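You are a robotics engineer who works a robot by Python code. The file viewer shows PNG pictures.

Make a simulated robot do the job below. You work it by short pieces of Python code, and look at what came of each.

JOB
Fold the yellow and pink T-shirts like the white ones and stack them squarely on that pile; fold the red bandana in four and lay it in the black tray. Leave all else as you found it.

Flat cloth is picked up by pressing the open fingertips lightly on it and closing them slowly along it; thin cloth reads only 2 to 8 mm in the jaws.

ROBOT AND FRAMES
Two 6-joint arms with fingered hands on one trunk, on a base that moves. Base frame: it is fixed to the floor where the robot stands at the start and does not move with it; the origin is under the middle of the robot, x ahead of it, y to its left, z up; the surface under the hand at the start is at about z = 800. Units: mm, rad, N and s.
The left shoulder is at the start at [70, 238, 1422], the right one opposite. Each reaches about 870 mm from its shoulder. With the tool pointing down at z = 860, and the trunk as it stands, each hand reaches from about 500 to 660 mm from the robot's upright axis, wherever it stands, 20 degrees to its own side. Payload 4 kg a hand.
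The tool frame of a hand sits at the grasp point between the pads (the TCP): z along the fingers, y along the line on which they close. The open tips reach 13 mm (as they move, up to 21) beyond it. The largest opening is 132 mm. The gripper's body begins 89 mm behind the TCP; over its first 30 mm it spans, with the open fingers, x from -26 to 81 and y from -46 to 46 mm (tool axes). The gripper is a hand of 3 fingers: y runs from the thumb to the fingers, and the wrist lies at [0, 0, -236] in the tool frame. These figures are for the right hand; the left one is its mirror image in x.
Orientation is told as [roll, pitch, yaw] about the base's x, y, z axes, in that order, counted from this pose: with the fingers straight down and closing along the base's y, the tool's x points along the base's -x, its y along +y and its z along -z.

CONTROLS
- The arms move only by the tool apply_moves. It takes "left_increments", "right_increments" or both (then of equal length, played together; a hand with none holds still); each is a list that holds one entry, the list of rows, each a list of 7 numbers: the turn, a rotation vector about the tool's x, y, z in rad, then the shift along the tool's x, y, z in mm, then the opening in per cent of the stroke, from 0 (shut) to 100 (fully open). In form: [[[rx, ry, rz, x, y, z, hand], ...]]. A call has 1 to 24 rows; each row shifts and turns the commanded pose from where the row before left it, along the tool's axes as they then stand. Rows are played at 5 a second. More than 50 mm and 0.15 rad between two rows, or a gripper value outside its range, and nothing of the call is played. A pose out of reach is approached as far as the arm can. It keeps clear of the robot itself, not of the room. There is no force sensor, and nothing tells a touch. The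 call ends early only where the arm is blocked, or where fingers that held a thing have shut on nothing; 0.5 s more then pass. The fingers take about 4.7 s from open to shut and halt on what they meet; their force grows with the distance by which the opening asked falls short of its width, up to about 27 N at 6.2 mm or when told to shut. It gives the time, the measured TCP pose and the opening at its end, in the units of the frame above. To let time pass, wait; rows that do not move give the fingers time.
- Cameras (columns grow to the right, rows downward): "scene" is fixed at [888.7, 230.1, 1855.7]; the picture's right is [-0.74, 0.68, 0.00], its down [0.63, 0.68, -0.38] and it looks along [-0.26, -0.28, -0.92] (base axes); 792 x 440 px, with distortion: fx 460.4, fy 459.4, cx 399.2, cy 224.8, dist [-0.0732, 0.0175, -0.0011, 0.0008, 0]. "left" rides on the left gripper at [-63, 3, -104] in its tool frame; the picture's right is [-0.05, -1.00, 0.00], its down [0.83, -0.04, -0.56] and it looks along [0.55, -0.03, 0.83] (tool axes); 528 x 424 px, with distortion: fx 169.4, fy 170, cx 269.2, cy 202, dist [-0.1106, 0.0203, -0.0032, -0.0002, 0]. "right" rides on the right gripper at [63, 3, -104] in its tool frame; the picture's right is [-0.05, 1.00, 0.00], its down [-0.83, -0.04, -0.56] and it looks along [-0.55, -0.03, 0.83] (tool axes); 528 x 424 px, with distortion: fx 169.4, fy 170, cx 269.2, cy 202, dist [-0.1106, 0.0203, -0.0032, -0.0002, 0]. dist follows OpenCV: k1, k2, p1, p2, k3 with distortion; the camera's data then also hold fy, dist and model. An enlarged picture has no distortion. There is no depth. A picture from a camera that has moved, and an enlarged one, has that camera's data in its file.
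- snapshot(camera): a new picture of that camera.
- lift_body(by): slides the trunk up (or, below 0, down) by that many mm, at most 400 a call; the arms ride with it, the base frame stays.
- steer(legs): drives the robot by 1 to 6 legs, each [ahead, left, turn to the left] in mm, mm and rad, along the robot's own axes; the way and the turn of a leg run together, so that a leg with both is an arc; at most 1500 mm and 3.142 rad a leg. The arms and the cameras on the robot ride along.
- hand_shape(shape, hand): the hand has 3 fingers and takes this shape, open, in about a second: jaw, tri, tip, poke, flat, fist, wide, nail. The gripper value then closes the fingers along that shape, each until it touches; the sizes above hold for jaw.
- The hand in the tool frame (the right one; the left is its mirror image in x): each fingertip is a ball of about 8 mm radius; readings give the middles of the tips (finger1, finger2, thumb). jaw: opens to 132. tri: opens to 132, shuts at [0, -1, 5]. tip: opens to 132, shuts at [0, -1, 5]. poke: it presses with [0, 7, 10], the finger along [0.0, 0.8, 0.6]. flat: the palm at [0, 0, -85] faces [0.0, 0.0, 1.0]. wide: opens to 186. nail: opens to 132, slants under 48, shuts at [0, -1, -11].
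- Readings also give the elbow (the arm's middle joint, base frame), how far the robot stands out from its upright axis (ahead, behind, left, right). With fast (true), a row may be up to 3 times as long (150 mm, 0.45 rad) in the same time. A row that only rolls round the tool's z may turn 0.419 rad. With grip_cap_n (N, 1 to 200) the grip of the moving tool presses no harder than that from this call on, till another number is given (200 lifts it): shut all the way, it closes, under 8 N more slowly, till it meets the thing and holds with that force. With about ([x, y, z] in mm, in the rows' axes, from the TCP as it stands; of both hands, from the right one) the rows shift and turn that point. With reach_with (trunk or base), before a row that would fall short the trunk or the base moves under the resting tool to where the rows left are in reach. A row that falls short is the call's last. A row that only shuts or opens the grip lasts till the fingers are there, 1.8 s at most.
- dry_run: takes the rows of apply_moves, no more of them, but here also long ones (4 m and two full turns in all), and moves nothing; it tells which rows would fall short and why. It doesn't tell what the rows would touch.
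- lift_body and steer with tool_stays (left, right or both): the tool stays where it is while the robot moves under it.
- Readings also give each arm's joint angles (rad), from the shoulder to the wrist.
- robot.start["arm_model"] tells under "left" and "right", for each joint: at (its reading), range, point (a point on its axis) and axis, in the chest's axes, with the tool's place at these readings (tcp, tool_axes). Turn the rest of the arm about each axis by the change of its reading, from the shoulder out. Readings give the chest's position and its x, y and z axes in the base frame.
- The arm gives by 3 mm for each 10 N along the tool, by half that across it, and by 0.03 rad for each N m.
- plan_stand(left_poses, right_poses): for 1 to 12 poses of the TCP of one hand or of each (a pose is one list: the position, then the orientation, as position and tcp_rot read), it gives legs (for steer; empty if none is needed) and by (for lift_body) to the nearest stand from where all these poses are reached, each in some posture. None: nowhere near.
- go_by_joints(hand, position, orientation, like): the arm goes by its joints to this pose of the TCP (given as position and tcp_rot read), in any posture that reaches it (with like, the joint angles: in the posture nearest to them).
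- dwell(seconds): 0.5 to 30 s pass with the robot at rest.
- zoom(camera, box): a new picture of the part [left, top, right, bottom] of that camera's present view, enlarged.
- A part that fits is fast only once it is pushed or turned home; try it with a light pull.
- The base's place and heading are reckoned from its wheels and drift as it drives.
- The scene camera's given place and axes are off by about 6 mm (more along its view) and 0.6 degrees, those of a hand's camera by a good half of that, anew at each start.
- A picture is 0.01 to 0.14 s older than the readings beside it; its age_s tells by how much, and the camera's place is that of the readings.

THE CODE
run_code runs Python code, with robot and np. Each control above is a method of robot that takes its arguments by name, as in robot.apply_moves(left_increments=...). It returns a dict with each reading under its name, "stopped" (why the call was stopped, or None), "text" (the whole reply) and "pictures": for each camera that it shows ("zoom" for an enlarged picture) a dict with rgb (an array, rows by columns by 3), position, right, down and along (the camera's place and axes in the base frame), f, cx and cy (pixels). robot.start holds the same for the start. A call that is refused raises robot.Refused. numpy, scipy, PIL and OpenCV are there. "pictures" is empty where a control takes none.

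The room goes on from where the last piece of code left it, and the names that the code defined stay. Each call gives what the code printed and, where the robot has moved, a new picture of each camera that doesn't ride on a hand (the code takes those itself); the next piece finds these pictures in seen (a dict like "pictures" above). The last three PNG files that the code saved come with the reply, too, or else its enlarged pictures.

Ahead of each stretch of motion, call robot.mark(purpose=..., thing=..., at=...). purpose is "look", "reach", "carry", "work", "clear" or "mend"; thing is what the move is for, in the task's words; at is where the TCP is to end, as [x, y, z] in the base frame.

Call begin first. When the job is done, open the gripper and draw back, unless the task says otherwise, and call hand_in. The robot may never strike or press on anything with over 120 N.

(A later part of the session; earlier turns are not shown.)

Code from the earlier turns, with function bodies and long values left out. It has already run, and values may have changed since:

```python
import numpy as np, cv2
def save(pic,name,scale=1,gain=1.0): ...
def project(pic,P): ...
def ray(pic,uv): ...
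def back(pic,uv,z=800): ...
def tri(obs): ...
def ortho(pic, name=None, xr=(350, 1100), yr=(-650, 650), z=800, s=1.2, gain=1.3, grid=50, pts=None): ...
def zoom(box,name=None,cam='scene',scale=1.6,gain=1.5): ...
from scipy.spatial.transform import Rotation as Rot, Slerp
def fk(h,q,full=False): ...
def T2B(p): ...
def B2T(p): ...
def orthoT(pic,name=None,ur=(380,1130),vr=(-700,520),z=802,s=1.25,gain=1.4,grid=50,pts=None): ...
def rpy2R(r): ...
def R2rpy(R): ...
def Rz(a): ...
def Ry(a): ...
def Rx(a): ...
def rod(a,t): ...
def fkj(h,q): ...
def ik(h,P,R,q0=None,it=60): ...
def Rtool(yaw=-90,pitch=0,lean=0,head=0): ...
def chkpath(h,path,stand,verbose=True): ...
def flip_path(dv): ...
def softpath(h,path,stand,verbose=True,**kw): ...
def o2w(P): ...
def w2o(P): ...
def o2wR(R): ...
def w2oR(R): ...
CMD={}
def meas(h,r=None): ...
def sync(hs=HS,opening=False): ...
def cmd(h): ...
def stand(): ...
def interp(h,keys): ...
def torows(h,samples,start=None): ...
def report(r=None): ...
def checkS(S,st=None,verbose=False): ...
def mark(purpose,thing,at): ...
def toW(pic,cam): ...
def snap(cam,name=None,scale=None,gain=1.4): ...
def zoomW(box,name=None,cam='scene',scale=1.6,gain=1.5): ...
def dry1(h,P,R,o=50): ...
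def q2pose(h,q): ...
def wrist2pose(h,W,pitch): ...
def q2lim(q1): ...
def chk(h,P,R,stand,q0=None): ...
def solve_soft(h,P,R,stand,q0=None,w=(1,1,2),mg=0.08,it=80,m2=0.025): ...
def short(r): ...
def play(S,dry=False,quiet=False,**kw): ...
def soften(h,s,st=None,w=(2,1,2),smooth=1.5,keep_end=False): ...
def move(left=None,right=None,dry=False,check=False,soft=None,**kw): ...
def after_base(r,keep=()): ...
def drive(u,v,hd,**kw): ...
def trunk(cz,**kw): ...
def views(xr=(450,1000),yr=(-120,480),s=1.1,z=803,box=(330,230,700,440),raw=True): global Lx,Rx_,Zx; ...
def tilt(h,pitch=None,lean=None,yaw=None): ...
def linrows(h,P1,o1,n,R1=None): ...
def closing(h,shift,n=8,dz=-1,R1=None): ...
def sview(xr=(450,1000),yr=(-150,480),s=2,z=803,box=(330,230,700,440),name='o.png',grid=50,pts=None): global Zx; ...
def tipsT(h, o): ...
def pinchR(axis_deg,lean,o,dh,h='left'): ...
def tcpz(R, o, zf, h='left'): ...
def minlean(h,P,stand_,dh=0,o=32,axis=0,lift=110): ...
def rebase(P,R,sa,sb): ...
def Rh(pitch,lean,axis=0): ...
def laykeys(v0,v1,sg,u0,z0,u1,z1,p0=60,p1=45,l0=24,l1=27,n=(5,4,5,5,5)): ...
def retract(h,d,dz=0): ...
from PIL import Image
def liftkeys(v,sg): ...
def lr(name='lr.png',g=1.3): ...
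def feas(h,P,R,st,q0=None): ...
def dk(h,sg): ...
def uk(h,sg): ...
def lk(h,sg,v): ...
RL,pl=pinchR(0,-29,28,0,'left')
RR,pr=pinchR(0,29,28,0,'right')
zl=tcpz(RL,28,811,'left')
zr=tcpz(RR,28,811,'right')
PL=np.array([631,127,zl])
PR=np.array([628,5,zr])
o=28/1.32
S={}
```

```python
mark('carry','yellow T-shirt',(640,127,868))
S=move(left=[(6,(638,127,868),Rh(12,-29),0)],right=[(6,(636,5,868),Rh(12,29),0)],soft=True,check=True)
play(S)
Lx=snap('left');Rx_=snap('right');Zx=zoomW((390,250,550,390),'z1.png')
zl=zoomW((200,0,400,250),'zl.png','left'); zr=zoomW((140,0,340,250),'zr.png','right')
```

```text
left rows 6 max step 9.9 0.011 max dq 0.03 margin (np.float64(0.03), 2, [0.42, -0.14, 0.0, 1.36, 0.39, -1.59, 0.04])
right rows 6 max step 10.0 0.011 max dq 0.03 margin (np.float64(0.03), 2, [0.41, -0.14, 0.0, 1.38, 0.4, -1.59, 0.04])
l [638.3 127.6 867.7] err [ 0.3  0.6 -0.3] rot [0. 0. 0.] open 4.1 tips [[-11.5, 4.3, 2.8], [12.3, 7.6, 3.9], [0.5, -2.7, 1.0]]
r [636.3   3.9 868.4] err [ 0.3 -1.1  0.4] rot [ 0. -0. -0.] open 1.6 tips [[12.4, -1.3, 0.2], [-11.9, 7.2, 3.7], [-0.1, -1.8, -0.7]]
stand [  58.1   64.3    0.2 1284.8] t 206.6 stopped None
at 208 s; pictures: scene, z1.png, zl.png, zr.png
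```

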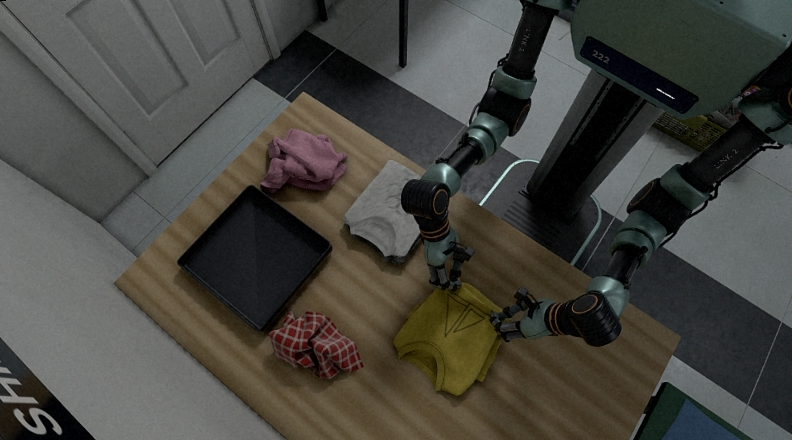

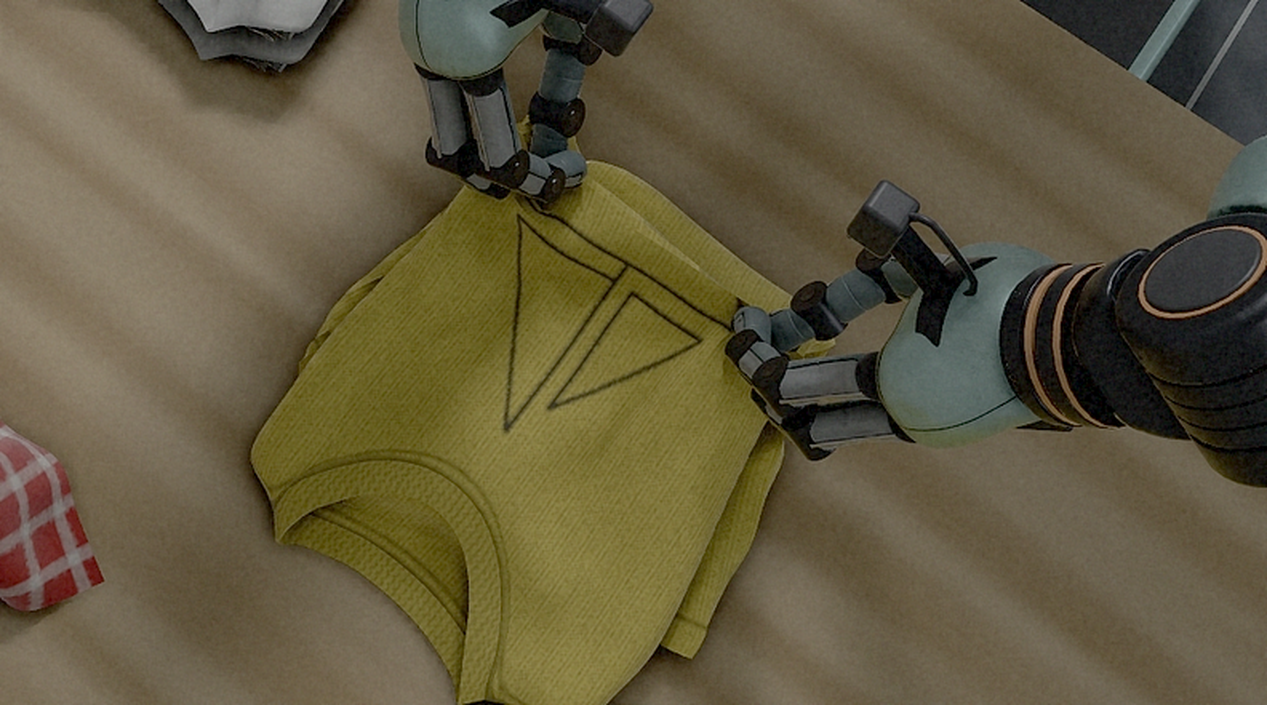

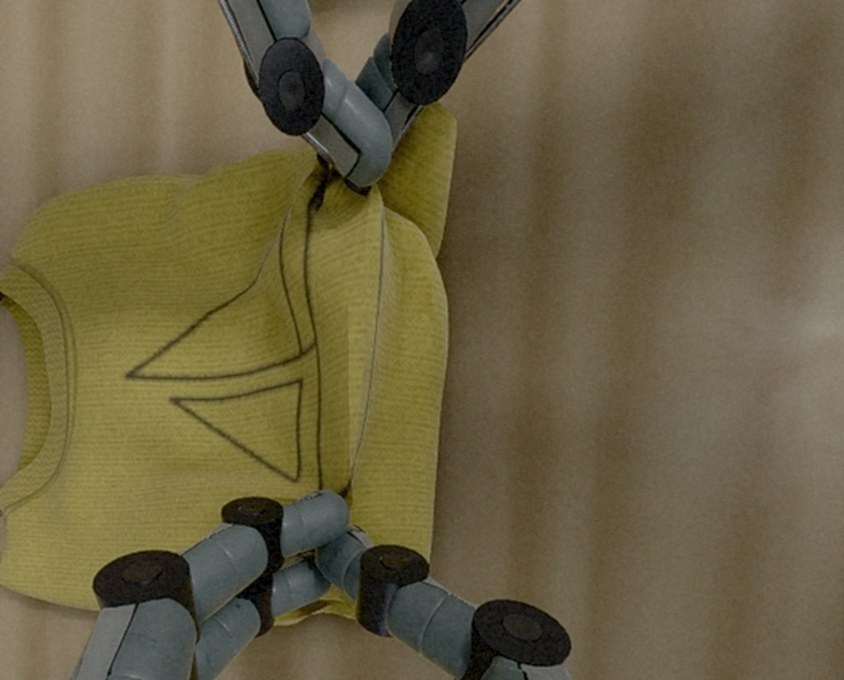

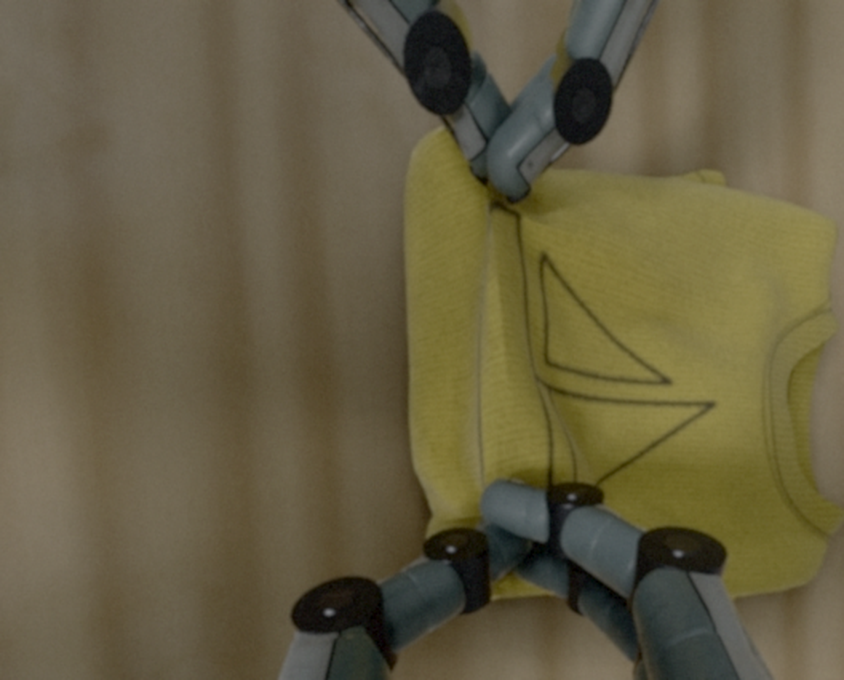

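```python
def k2(v,sg): return [(5,(672,v,925),Rh(20,sg*29),0),(6,(730,v,1000),Rh(30,sg*28),0),(7,(775,v,1085),Rh(38,sg*27),0)]
mark('carry','yellow T-shirt',(775,127,1085))
S=move(left=k2(127,-1),right=k2(5,1),soft=True,check=True)
play(S)
Lx=snap('left');Rx_=snap('right');Zx=zoomW((370,270,570,430),'z1.png')
zl=zoomW((200,0,440,270),'zl.png','left'); zr=zoomW((100,0,340,270),'zr.png','right')
```

```text
left rows 18 max step 16.8 0.034 max dq 0.03 margin (np.float64(0.03), 1, [0.44, -0.14, 0.0, 1.45, 0.4, -1.62, 0.05])
right rows 18 max step 16.8 0.034 max dq 0.03 margin (np.float64(0.03), 2, [0.45, -0.15, 0.0, 1.47, 0.4, -1.62, 0.05])
l [ 774.5  127.5 1085.8] err [-0.5  0.5  0.8] rot [ 0. -0.  0.] open 1.9 tips [[-12.1, -0.6, 1.3], [11.9, 6.6, 4.0], [0.0, -2.2, 0.0]]
r [ 775.6    4.4 1084.9] err [ 0.6 -0.6 -0.1] rot [-0.  0.  0.] open 1.4 tips [[12.4, -1.3, 0.2], [-11.9, 7.2, 3.7], [-0.1, -1.8, -0.7]]
stand [  58.1   64.3    0.2 1284.8] t 213.0 stopped None
at 214 s; pictures: scene, z1.png, zl.png, zr.png
```

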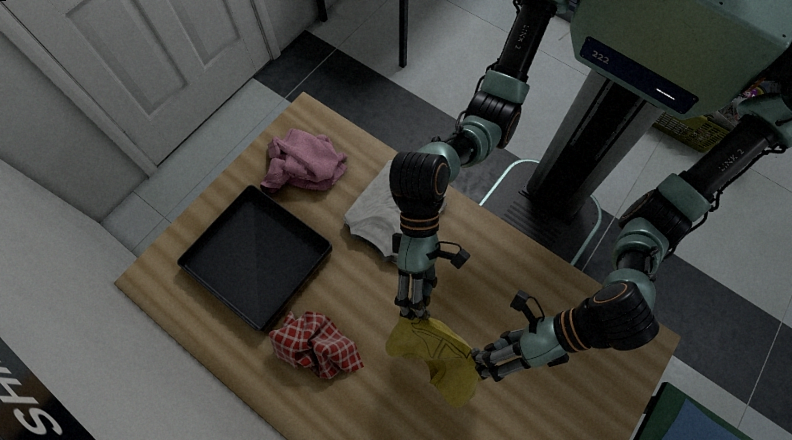

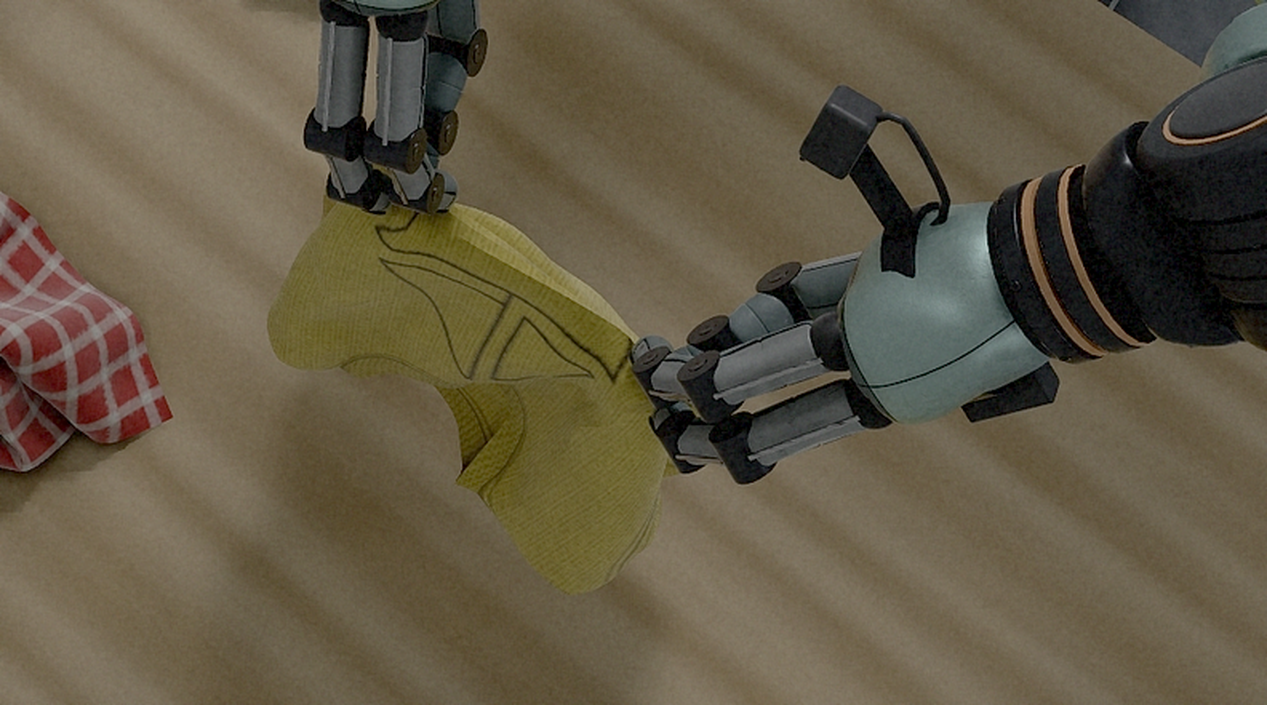

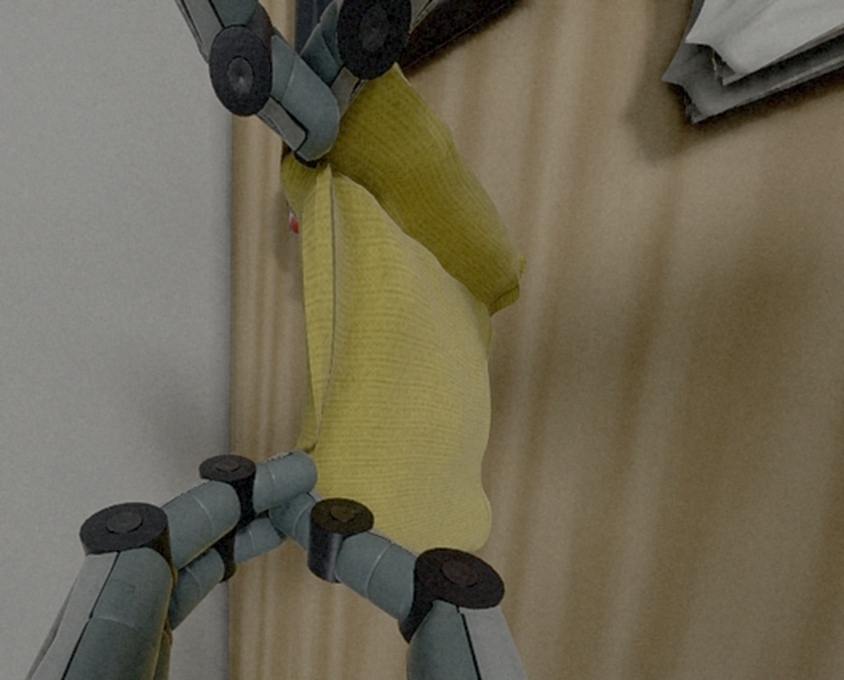

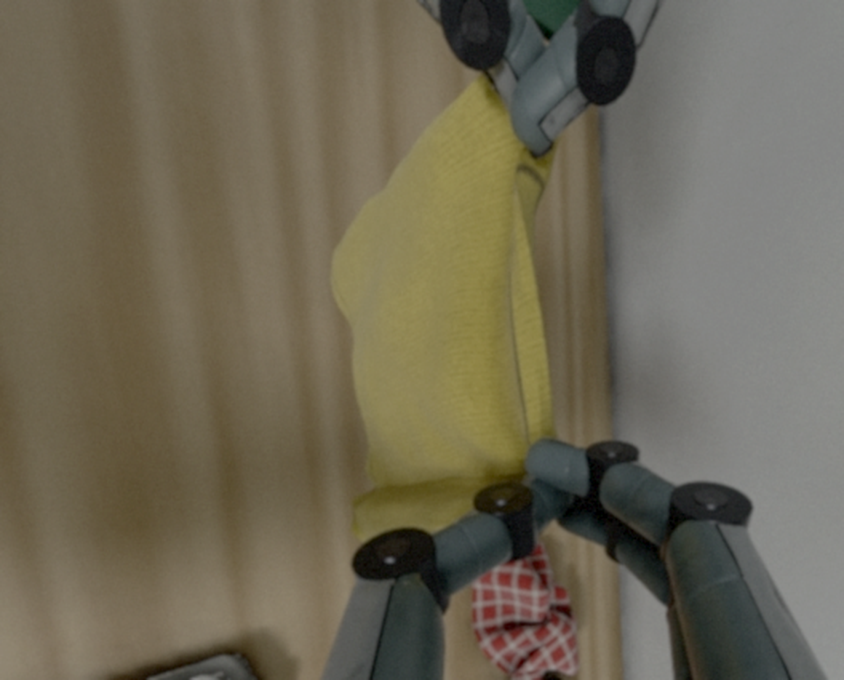

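```python
k=1.6
print(zl['rgb'].shape)
print('hem L',tri([(zl,(490/k,520/k)),(zr,(333/k,278/k))]))
print('hem R',tri([(zl,(521/k,285/k)),(zr,(353/k,512/k))]))
for nm,uv in (('shoulder L',(578,594)),('collar tip L',(457,485)),('shoulder R',(280,365)),('mast tip',(472,380))):
    print(nm,[np.round(back(Zx,(uv[0]/k,uv[1]/k),z)).tolist() for z in (850,875,900,950)])
z2=zoomW((400,310,490,415),'z1.png',gain=1.9)
```

```text
(425, 528, 3)
hem L (array([752.28, 153.62, 866.55]), [array([-2.5, -0.4]), array([-2.7, -0.6])])
hem R (array([749.51, -15.85, 862.54]), [array([-2.8,  0.3]), array([-2.5,  0.1])])
shoulder L [[[833.0, 153.0, 850.0]], [[835.0, 151.0, 875.0]], [[837.0, 149.0, 900.0]], [[841.0, 144.0, 950.0]]]
collar tip L [[[827.0, 79.0, 850.0]], [[829.0, 78.0, 875.0]], [[832.0, 78.0, 900.0]], [[836.0, 77.0, 950.0]]]
shoulder R [[[834.0, -24.0, 850.0]], [[836.0, -22.0, 875.0]], [[838.0, -20.0, 900.0]], [[842.0, -16.0, 950.0]]]
mast tip [[[783.0, 56.0, 850.0]], [[786.0, 56.0, 875.0]], [[789.0, 56.0, 900.0]], [[796.0, 57.0, 950.0]]]
at 214 s; pictures: z1.png
```

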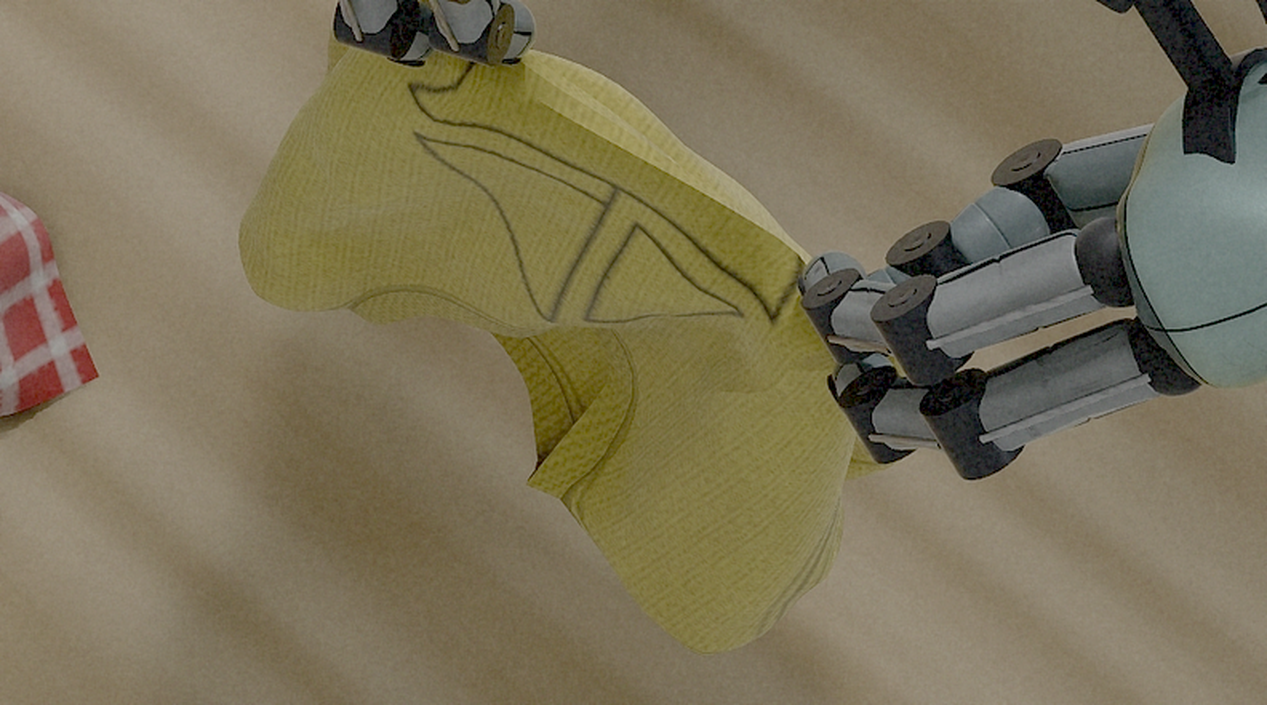

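```python
mark('carry','yellow T-shirt',(700,-160,1100))
S=move(left=[(7,(862,127,1100),Rh(48,-25),0)],right=[(7,(862,5,1100),Rh(48,25),0)],soft=True,check=True)
play(S)
drive(-105,-221,0.2)
Lx=snap('left');Rx_=snap('right');Zx=zoomW((280,130,480,320),'z1.png')
lr()
a=ortho(Zx,'o.png',xr=(400,850),yr=(-420,-20),z=834,s=2,gain=1.5)
```

```text
left rows 7 max step 16.6 0.034 max dq 0.07 margin (np.float64(0.11), 0, [0.81, -0.17, 0.0, 1.37, 0.3, -1.51, 0.0])
right rows 7 max step 16.6 0.034 max dq 0.07 margin (np.float64(0.1), 0, [0.81, -0.17, 0.0, 1.38, 0.3, -1.51, 0.01])
l [ 861.9  127.7 1100.8] err [-0.1  0.7  0.8] rot [-0. -0. -0.] open 1.9 tips [[-12.1, -0.6, 1.3], [11.9, 6.6, 4.0], [0.0, -2.2, 0.0]]
r [ 862.6    4.5 1100.3] err [ 0.6 -0.5  0.3] rot [-0. -0.  0.] open 1.4 tips [[12.4, -1.3, 0.2], [-11.9, 7.2, 3.7], [-0.1, -1.8, -0.7]]
stand [  58.1   64.3    0.2 1284.8] t 216.2 stopped None
l [ 694.7 -153.6 1100. ] err [0. 0. 0.] rot [0. 0. 0.] open 1.6 tips [[-12.1, -0.6, 1.3], [11.9, 6.6, 4.0], [0.0, -2.2, 0.0]]
r [ 696.2 -276.6 1099.5] err [0. 0. 0.] rot [0. 0. 0.] open 1.1 tips [[12.4, -1.3, 0.2], [-11.9, 7.2, 3.7], [-0.1, -1.8, -0.7]]
stand [-107.2 -223.6    0.6 1284.8] t 218.6 stopped None
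at 219 s; pictures: scene, z1.png, lr.png, o.png
```

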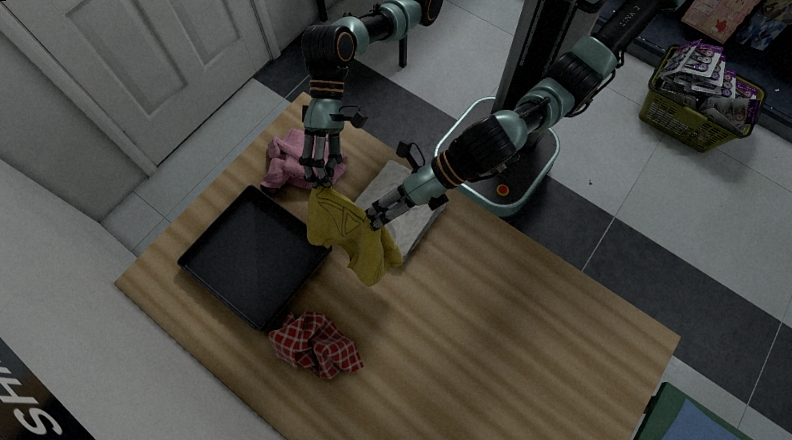

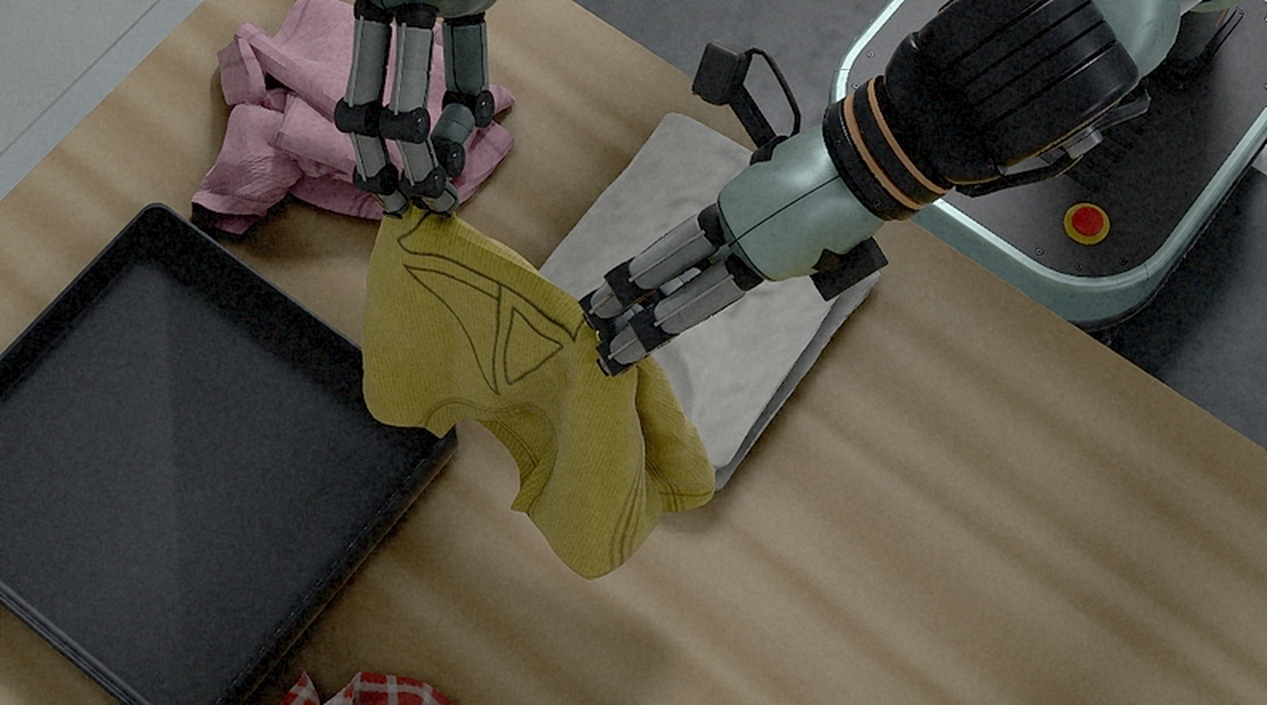

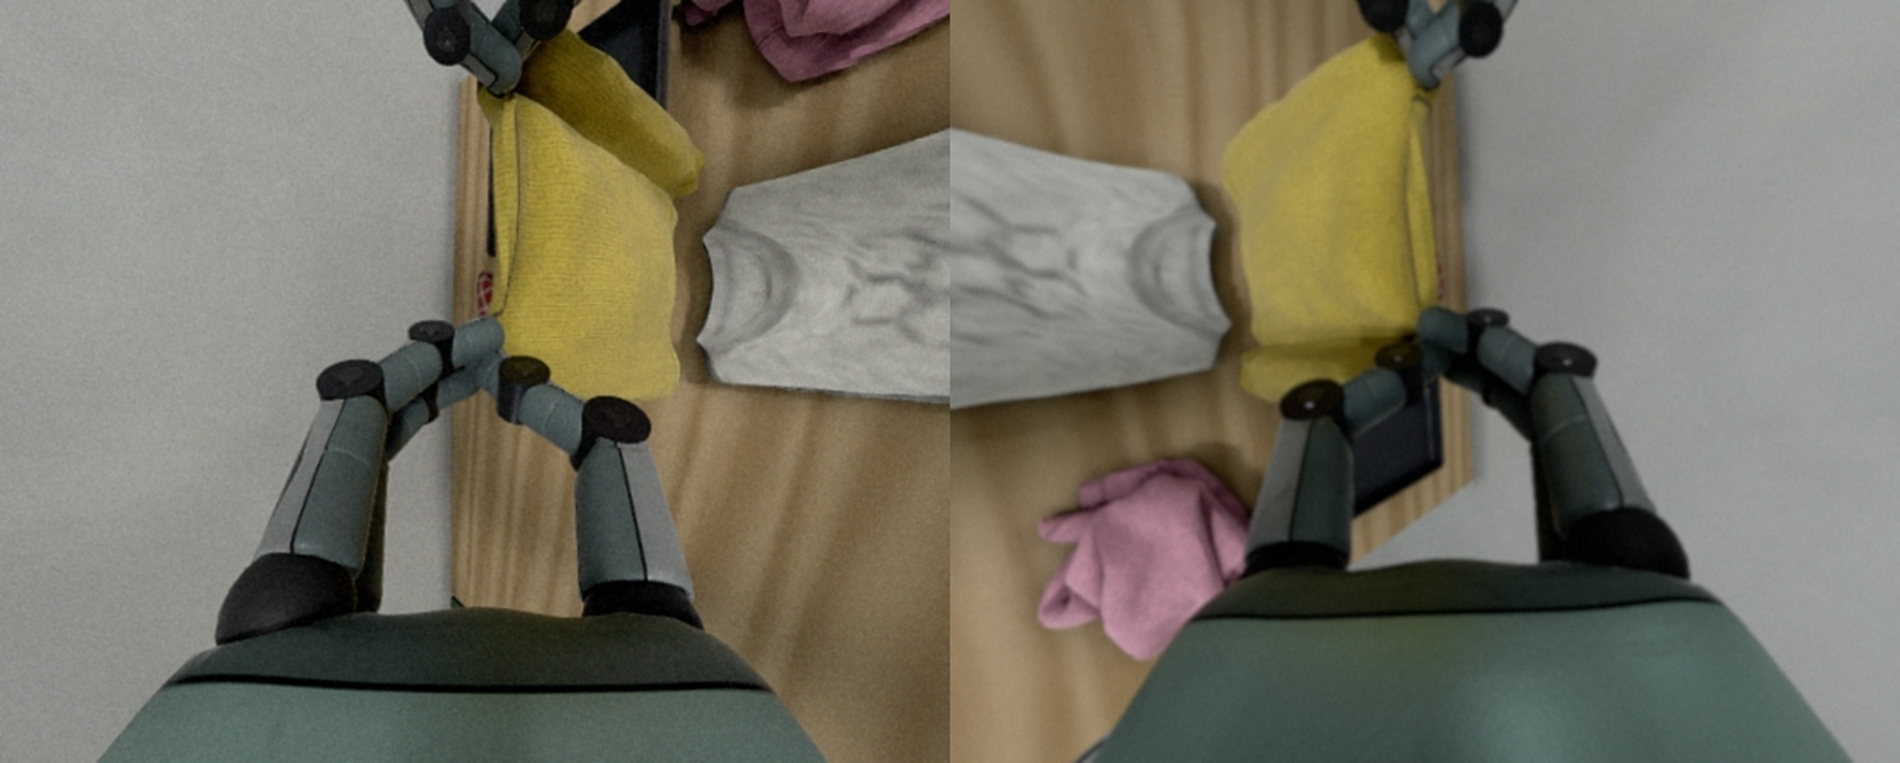

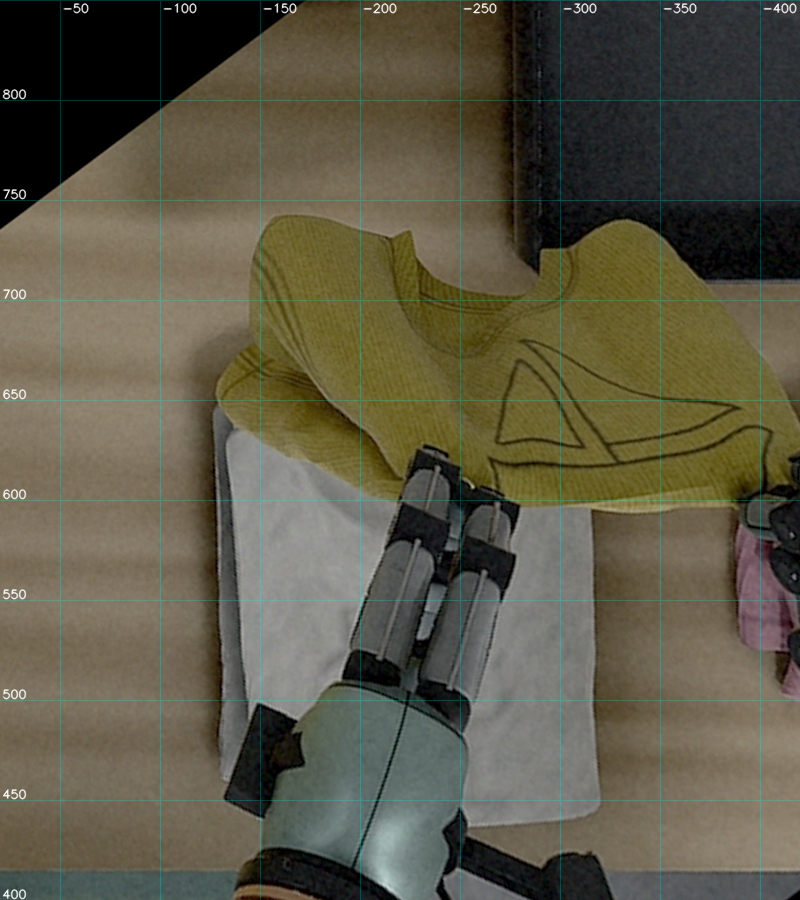

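```python
k=1.8
for nm,a,b in (('tipL',(697,340),(266,222)),('tipR',(703,240),(281,326)),('shL',(716,381),(238,180)),('shR',(735,188),(264,370)),('hemL',(678,385),(273,175)),('hemR',(703,163),(290,385))):
    P,e=tri([(Lx,(a[0]/k,a[1]/k)),(Rx_,(b[0]/k,b[1]/k))]); print(nm,P.round(1),e, back(Lx,(a[0]/k,a[1]/k),832).round(0), back(Rx_,(b[0]/k,b[1]/k),832).round(0))
a,b=[ortho(pc,None,xr=(400,750),yr=(-400,-40),z=833,s=2,gain=1.3) for pc in (Lx,Rx_)]
Image.fromarray(np.hstack([a,b])).save('o.png')
```

```text
tipL [ 677.8 -157.5  814. ] [array([-1.8, -0.2]), array([-1.8, -0.2])] [[ 671. -158.  832.]] [[ 677. -163.  832.]]
tipR [ 686.5 -263.7  796.1] [array([-1.7, -0. ]), array([-1.6,  0. ])] [[ 677. -255.  832.]] [[ 682. -264.  832.]]
shL [ 656.  -116.8  805.5] [array([-2.1, -0.4]), array([-2.4, -0.5])] [[ 649. -120.  832.]] [[ 656. -127.  832.]]
shR [ 660.4 -308.2  810. ] [array([-2.7,  0.1]), array([-2.4,  0.1])] [[ 653. -299.  832.]] [[ 661. -306.  832.]]
hemL [ 689.5 -106.4  810. ] [array([-1. , -0.2]), array([-1.1, -0.2])] [[ 683. -110.  832.]] [[ 686. -116.  832.]]
hemR [ 679.7 -322.8  845.5] [array([-0.3,  0.1]), array([-0.3,  0. ])] [[ 682. -329.  832.]] [[ 683. -325.  832.]]
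at 219 s; pictures: o.png
```

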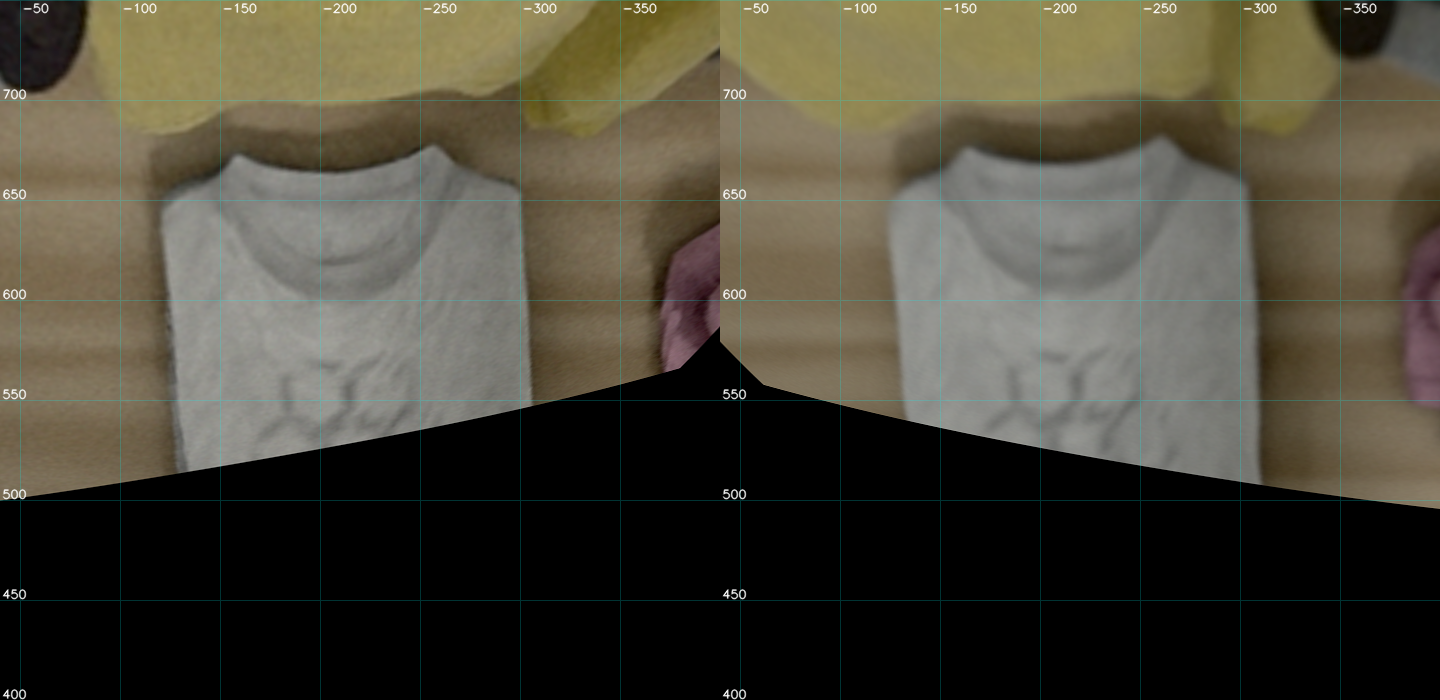

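```python
path=[(5,702,1054,48),(3,662,1043,46),(3,615,1023,42),(4,565,980,34),(4,512,927,22),(4,472,885,14),(4,450,866,10)]
def pk(sg):
    ks=[]
    for n,u,z,p in path:
        f=(702-u)/(702-450); vc=-212-10*f
        ks.append((n,(u+sg*3*min(1,2*f),vc-sg*61.5,z),Rh(p,sg*(25+5*f),2.8*min(1,2*f)),0))
    return ks
mark('carry','yellow T-shirt',(447,-160,866))
S=move(left=pk(-1),right=pk(1),soft=True,check=True)
for h in S:
    P,R,o=S[h][-1]; print(h,P,R[:,2], P+tipsT(h,2)@R.T)
play(S)
views(xr=(400,760),yr=(-400,-40),s=2,z=845,box=(310,130,480,290))
```

```text
left rows 27 max step 19.6 0.058 max dq 0.11 margin (np.float64(0.03), 13, [0.57, -0.17, 0.0, 1.49, 0.32, -1.43, -0.03])
right rows 27 max step 19.6 0.057 max dq 0.09 margin (np.float64(0.03), 21, [0.44, -0.14, 0.0, 1.47, 0.39, -1.65, 0.02])
left [ 447.  -160.5  866. ] [ 0.16 -0.56 -0.81] [[ 457.6  -153.06  856.67]
 [ 456.19 -172.87  870.15]
 [ 438.03 -162.95  861.45]]
right [ 453.  -283.5  866. ] [ 0.12  0.52 -0.85] [[ 461.11 -270.16  869.28]
 [ 464.24 -290.68  857.25]
 [ 443.9  -282.12  861.27]]
l [ 445.8 -161.6  867.2] err [-1.2 -1.1  1.2] rot [ 0.  0. -0.] open 0.0 tips [[-12.0, -0.8, 0.1], [12.7, 6.4, 3.5], [0.4, -1.2, 0.6]]
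r [ 451.7 -285.2  867.6] err [-1.3 -1.7  1.6] rot [ 0.   -0.01  0.  ] open 0.8 tips [[12.4, -1.3, 0.2], [-11.9, 7.2, 3.7], [-0.1, -1.8, -0.7]]
stand [-107.3 -223.9    0.6 1284.9] t 226.1 stopped None
at 226 s; pictures: scene, l.png, z1.png, o.png
```

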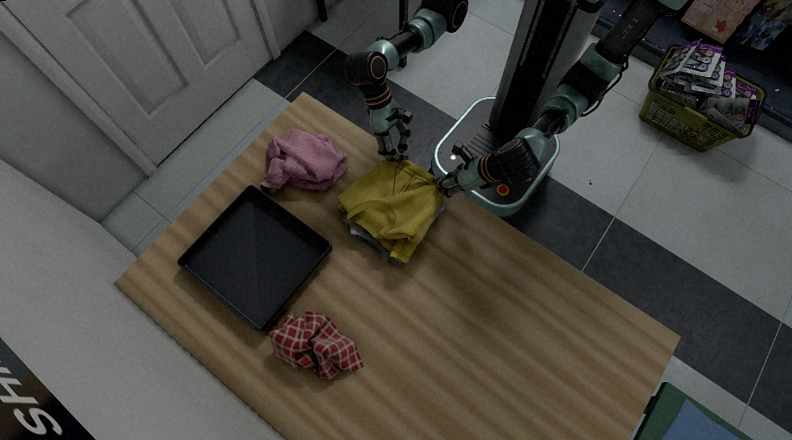

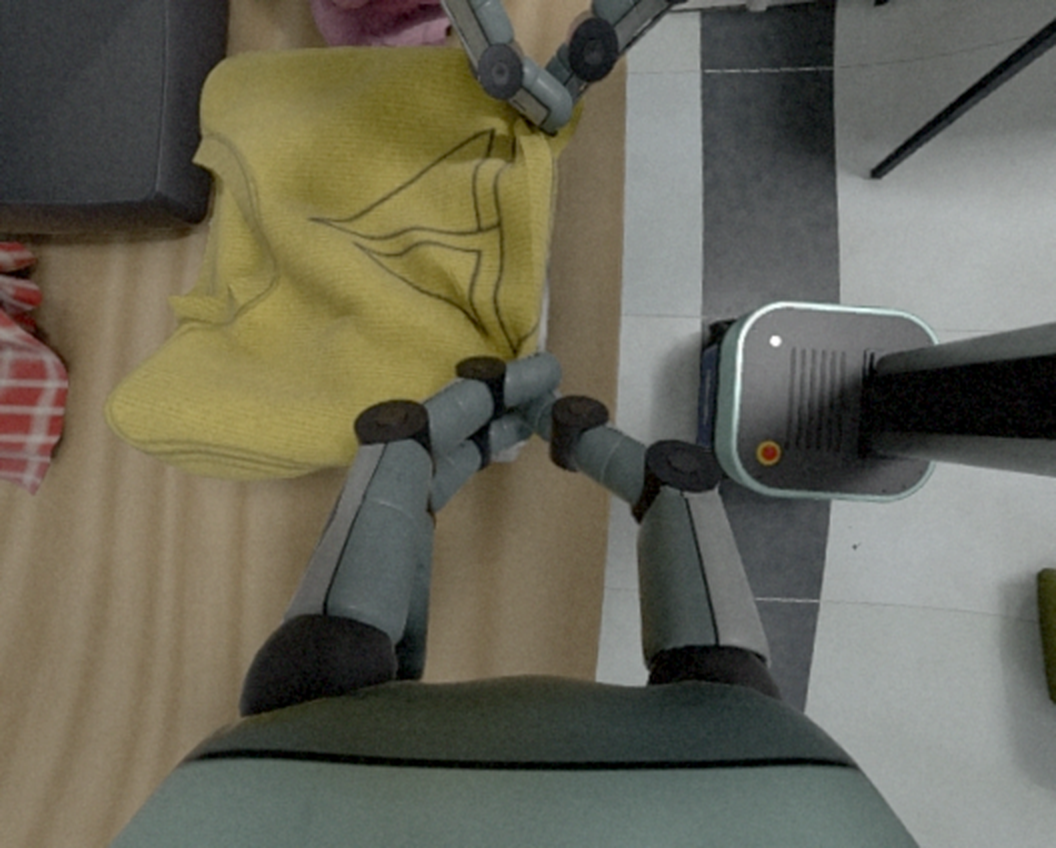

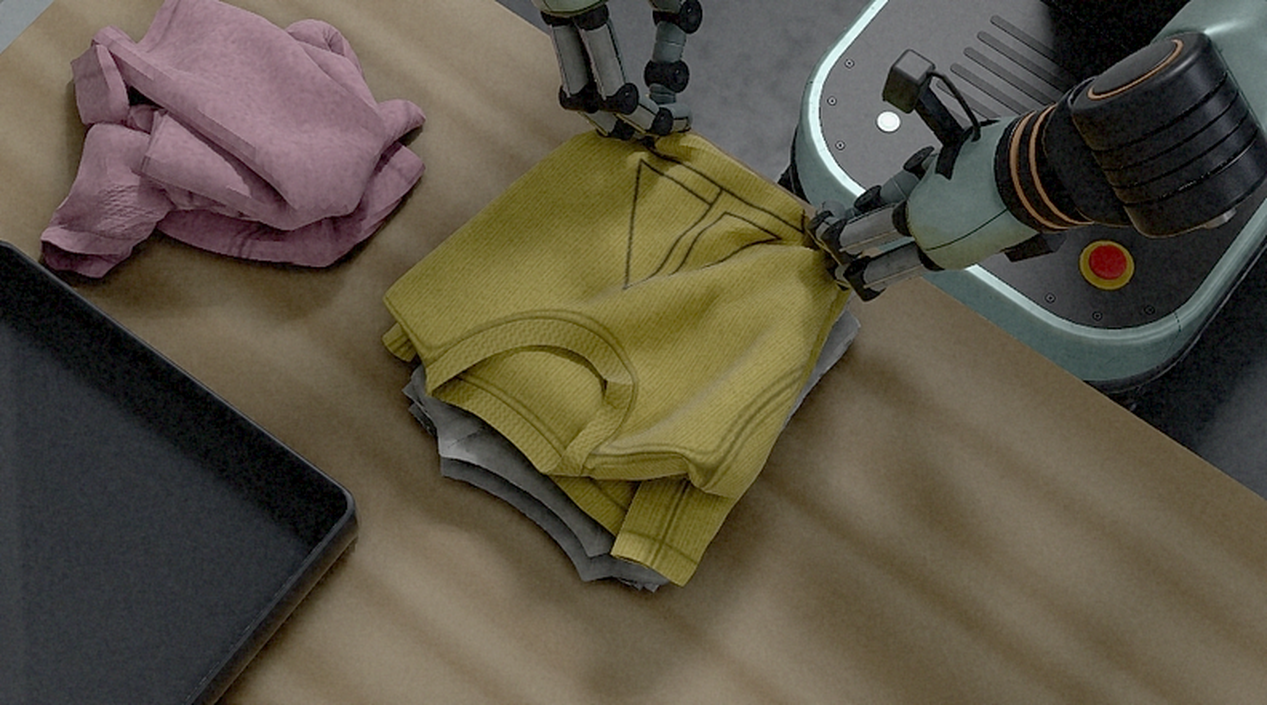

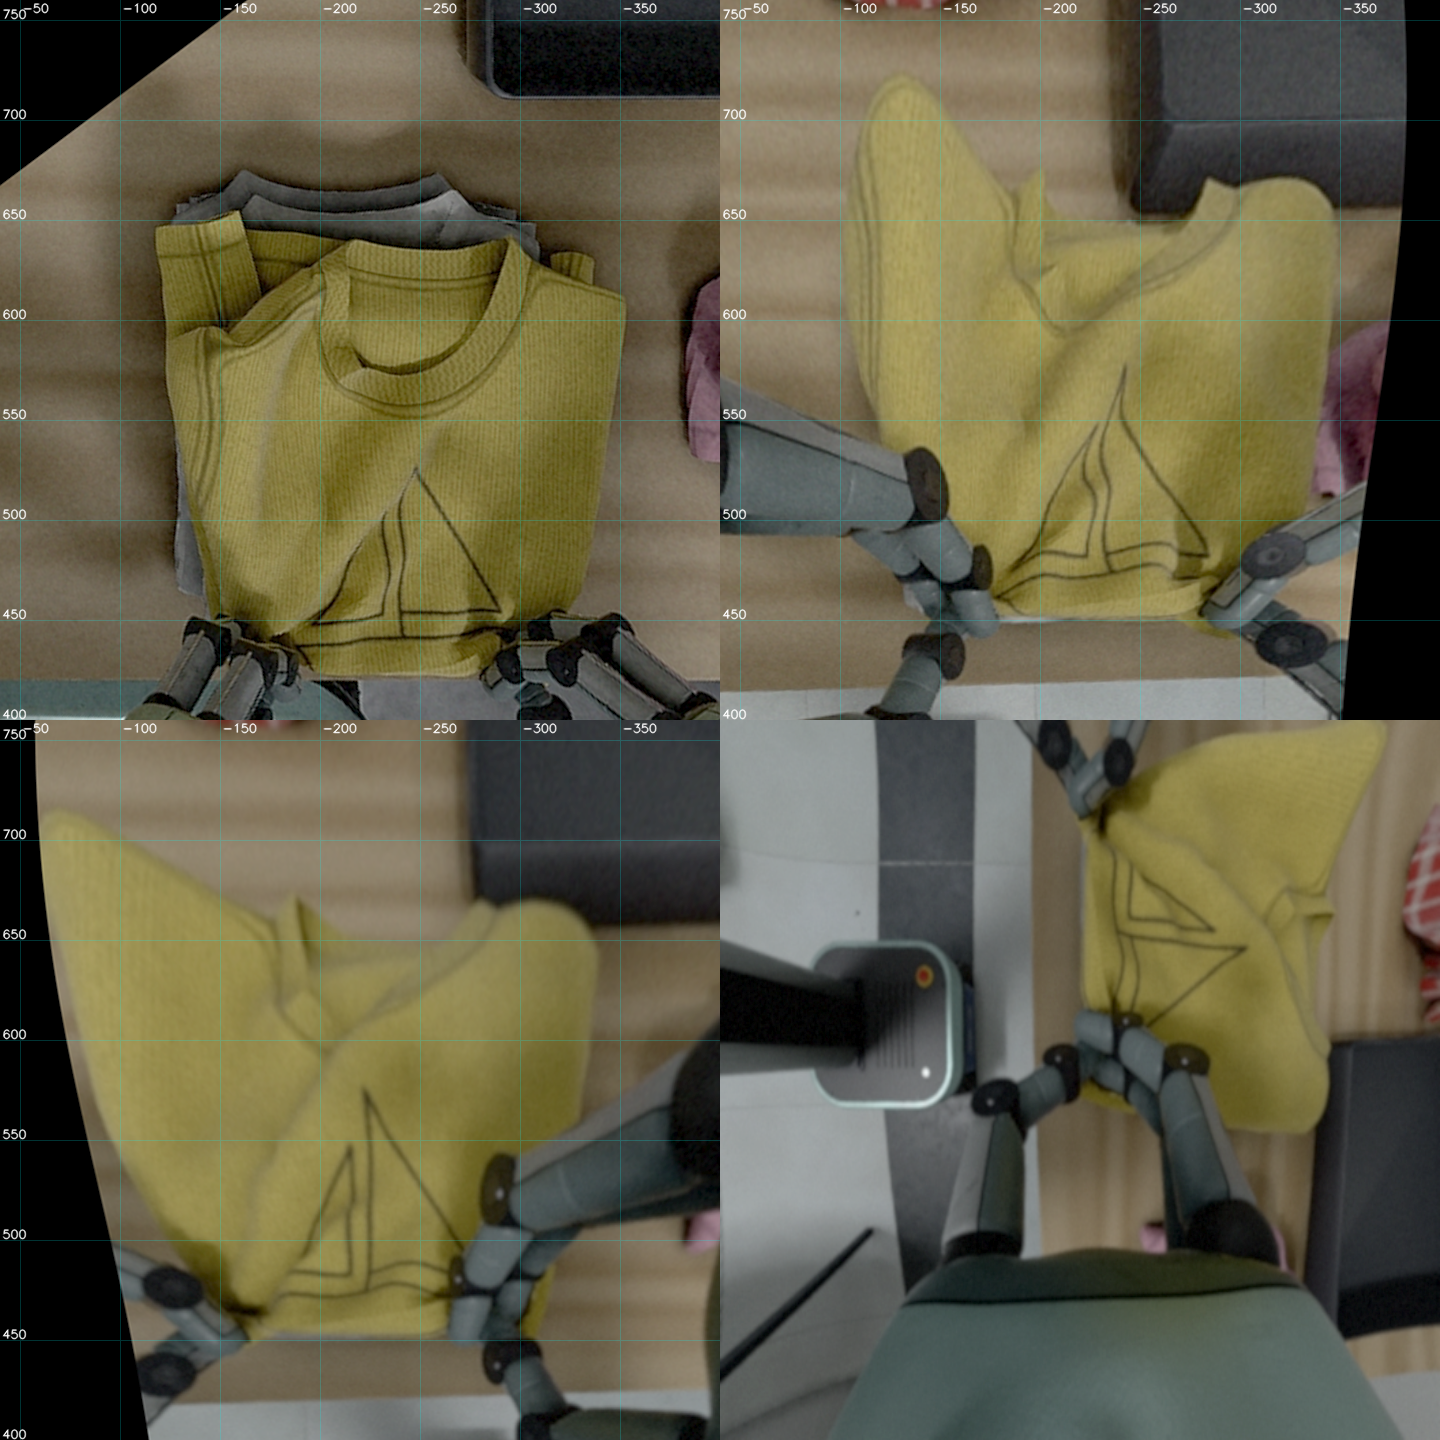

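```python
mark('clear','yellow T-shirt',(470,-110,985))
S=move(left=[(4,(447,-160,868),None,20),(4,(455,-140,920),Rh(8,-25),25),(5,(500,-100,990),Rh(15,-15),30)],
       right=[(4,(453,-283,868),None,20),(4,(460,-303,920),Rh(8,25),25),(5,(500,-340,990),Rh(15,15),30)],soft=True,check=True)
play(S)
views(xr=(400,760),yr=(-400,-40),s=2,z=850,box=(310,130,480,290))
lr()
```

```text
left rows 13 max step 22.6 0.055 max dq 0.07 margin (np.float64(0.03), 5, [0.4, -0.13, 0.0, 1.53, 0.42, -1.74, 0.12])
right rows 13 max step 21.6 0.053 max dq 0.05 margin (np.float64(0.03), 0, [0.39, -0.13, 0.0, 1.47, 0.41, -1.69, 0.04])
l [ 498.8 -100.9  991.1] err [-1.2 -0.9  1.1] rot [ 0.  0. -0.] open 39.4 tips [[-11.6, 28.0, 4.9], [12.5, 26.8, 4.8], [0.5, -29.1, 3.9]]
r [ 499.1 -342.1  990.7] err [-0.9 -2.1  0.7] rot [ 0.01 -0.   -0.  ] open 38.6 tips [[12.2, 26.2, 4.1], [-11.7, 27.3, 4.5], [0.1, -29.8, 4.0]]
stand [-107.3 -223.9    0.6 1284.8] t 229.6 stopped None
at 230 s; pictures: scene, z1.png, o.png, lr.png
```

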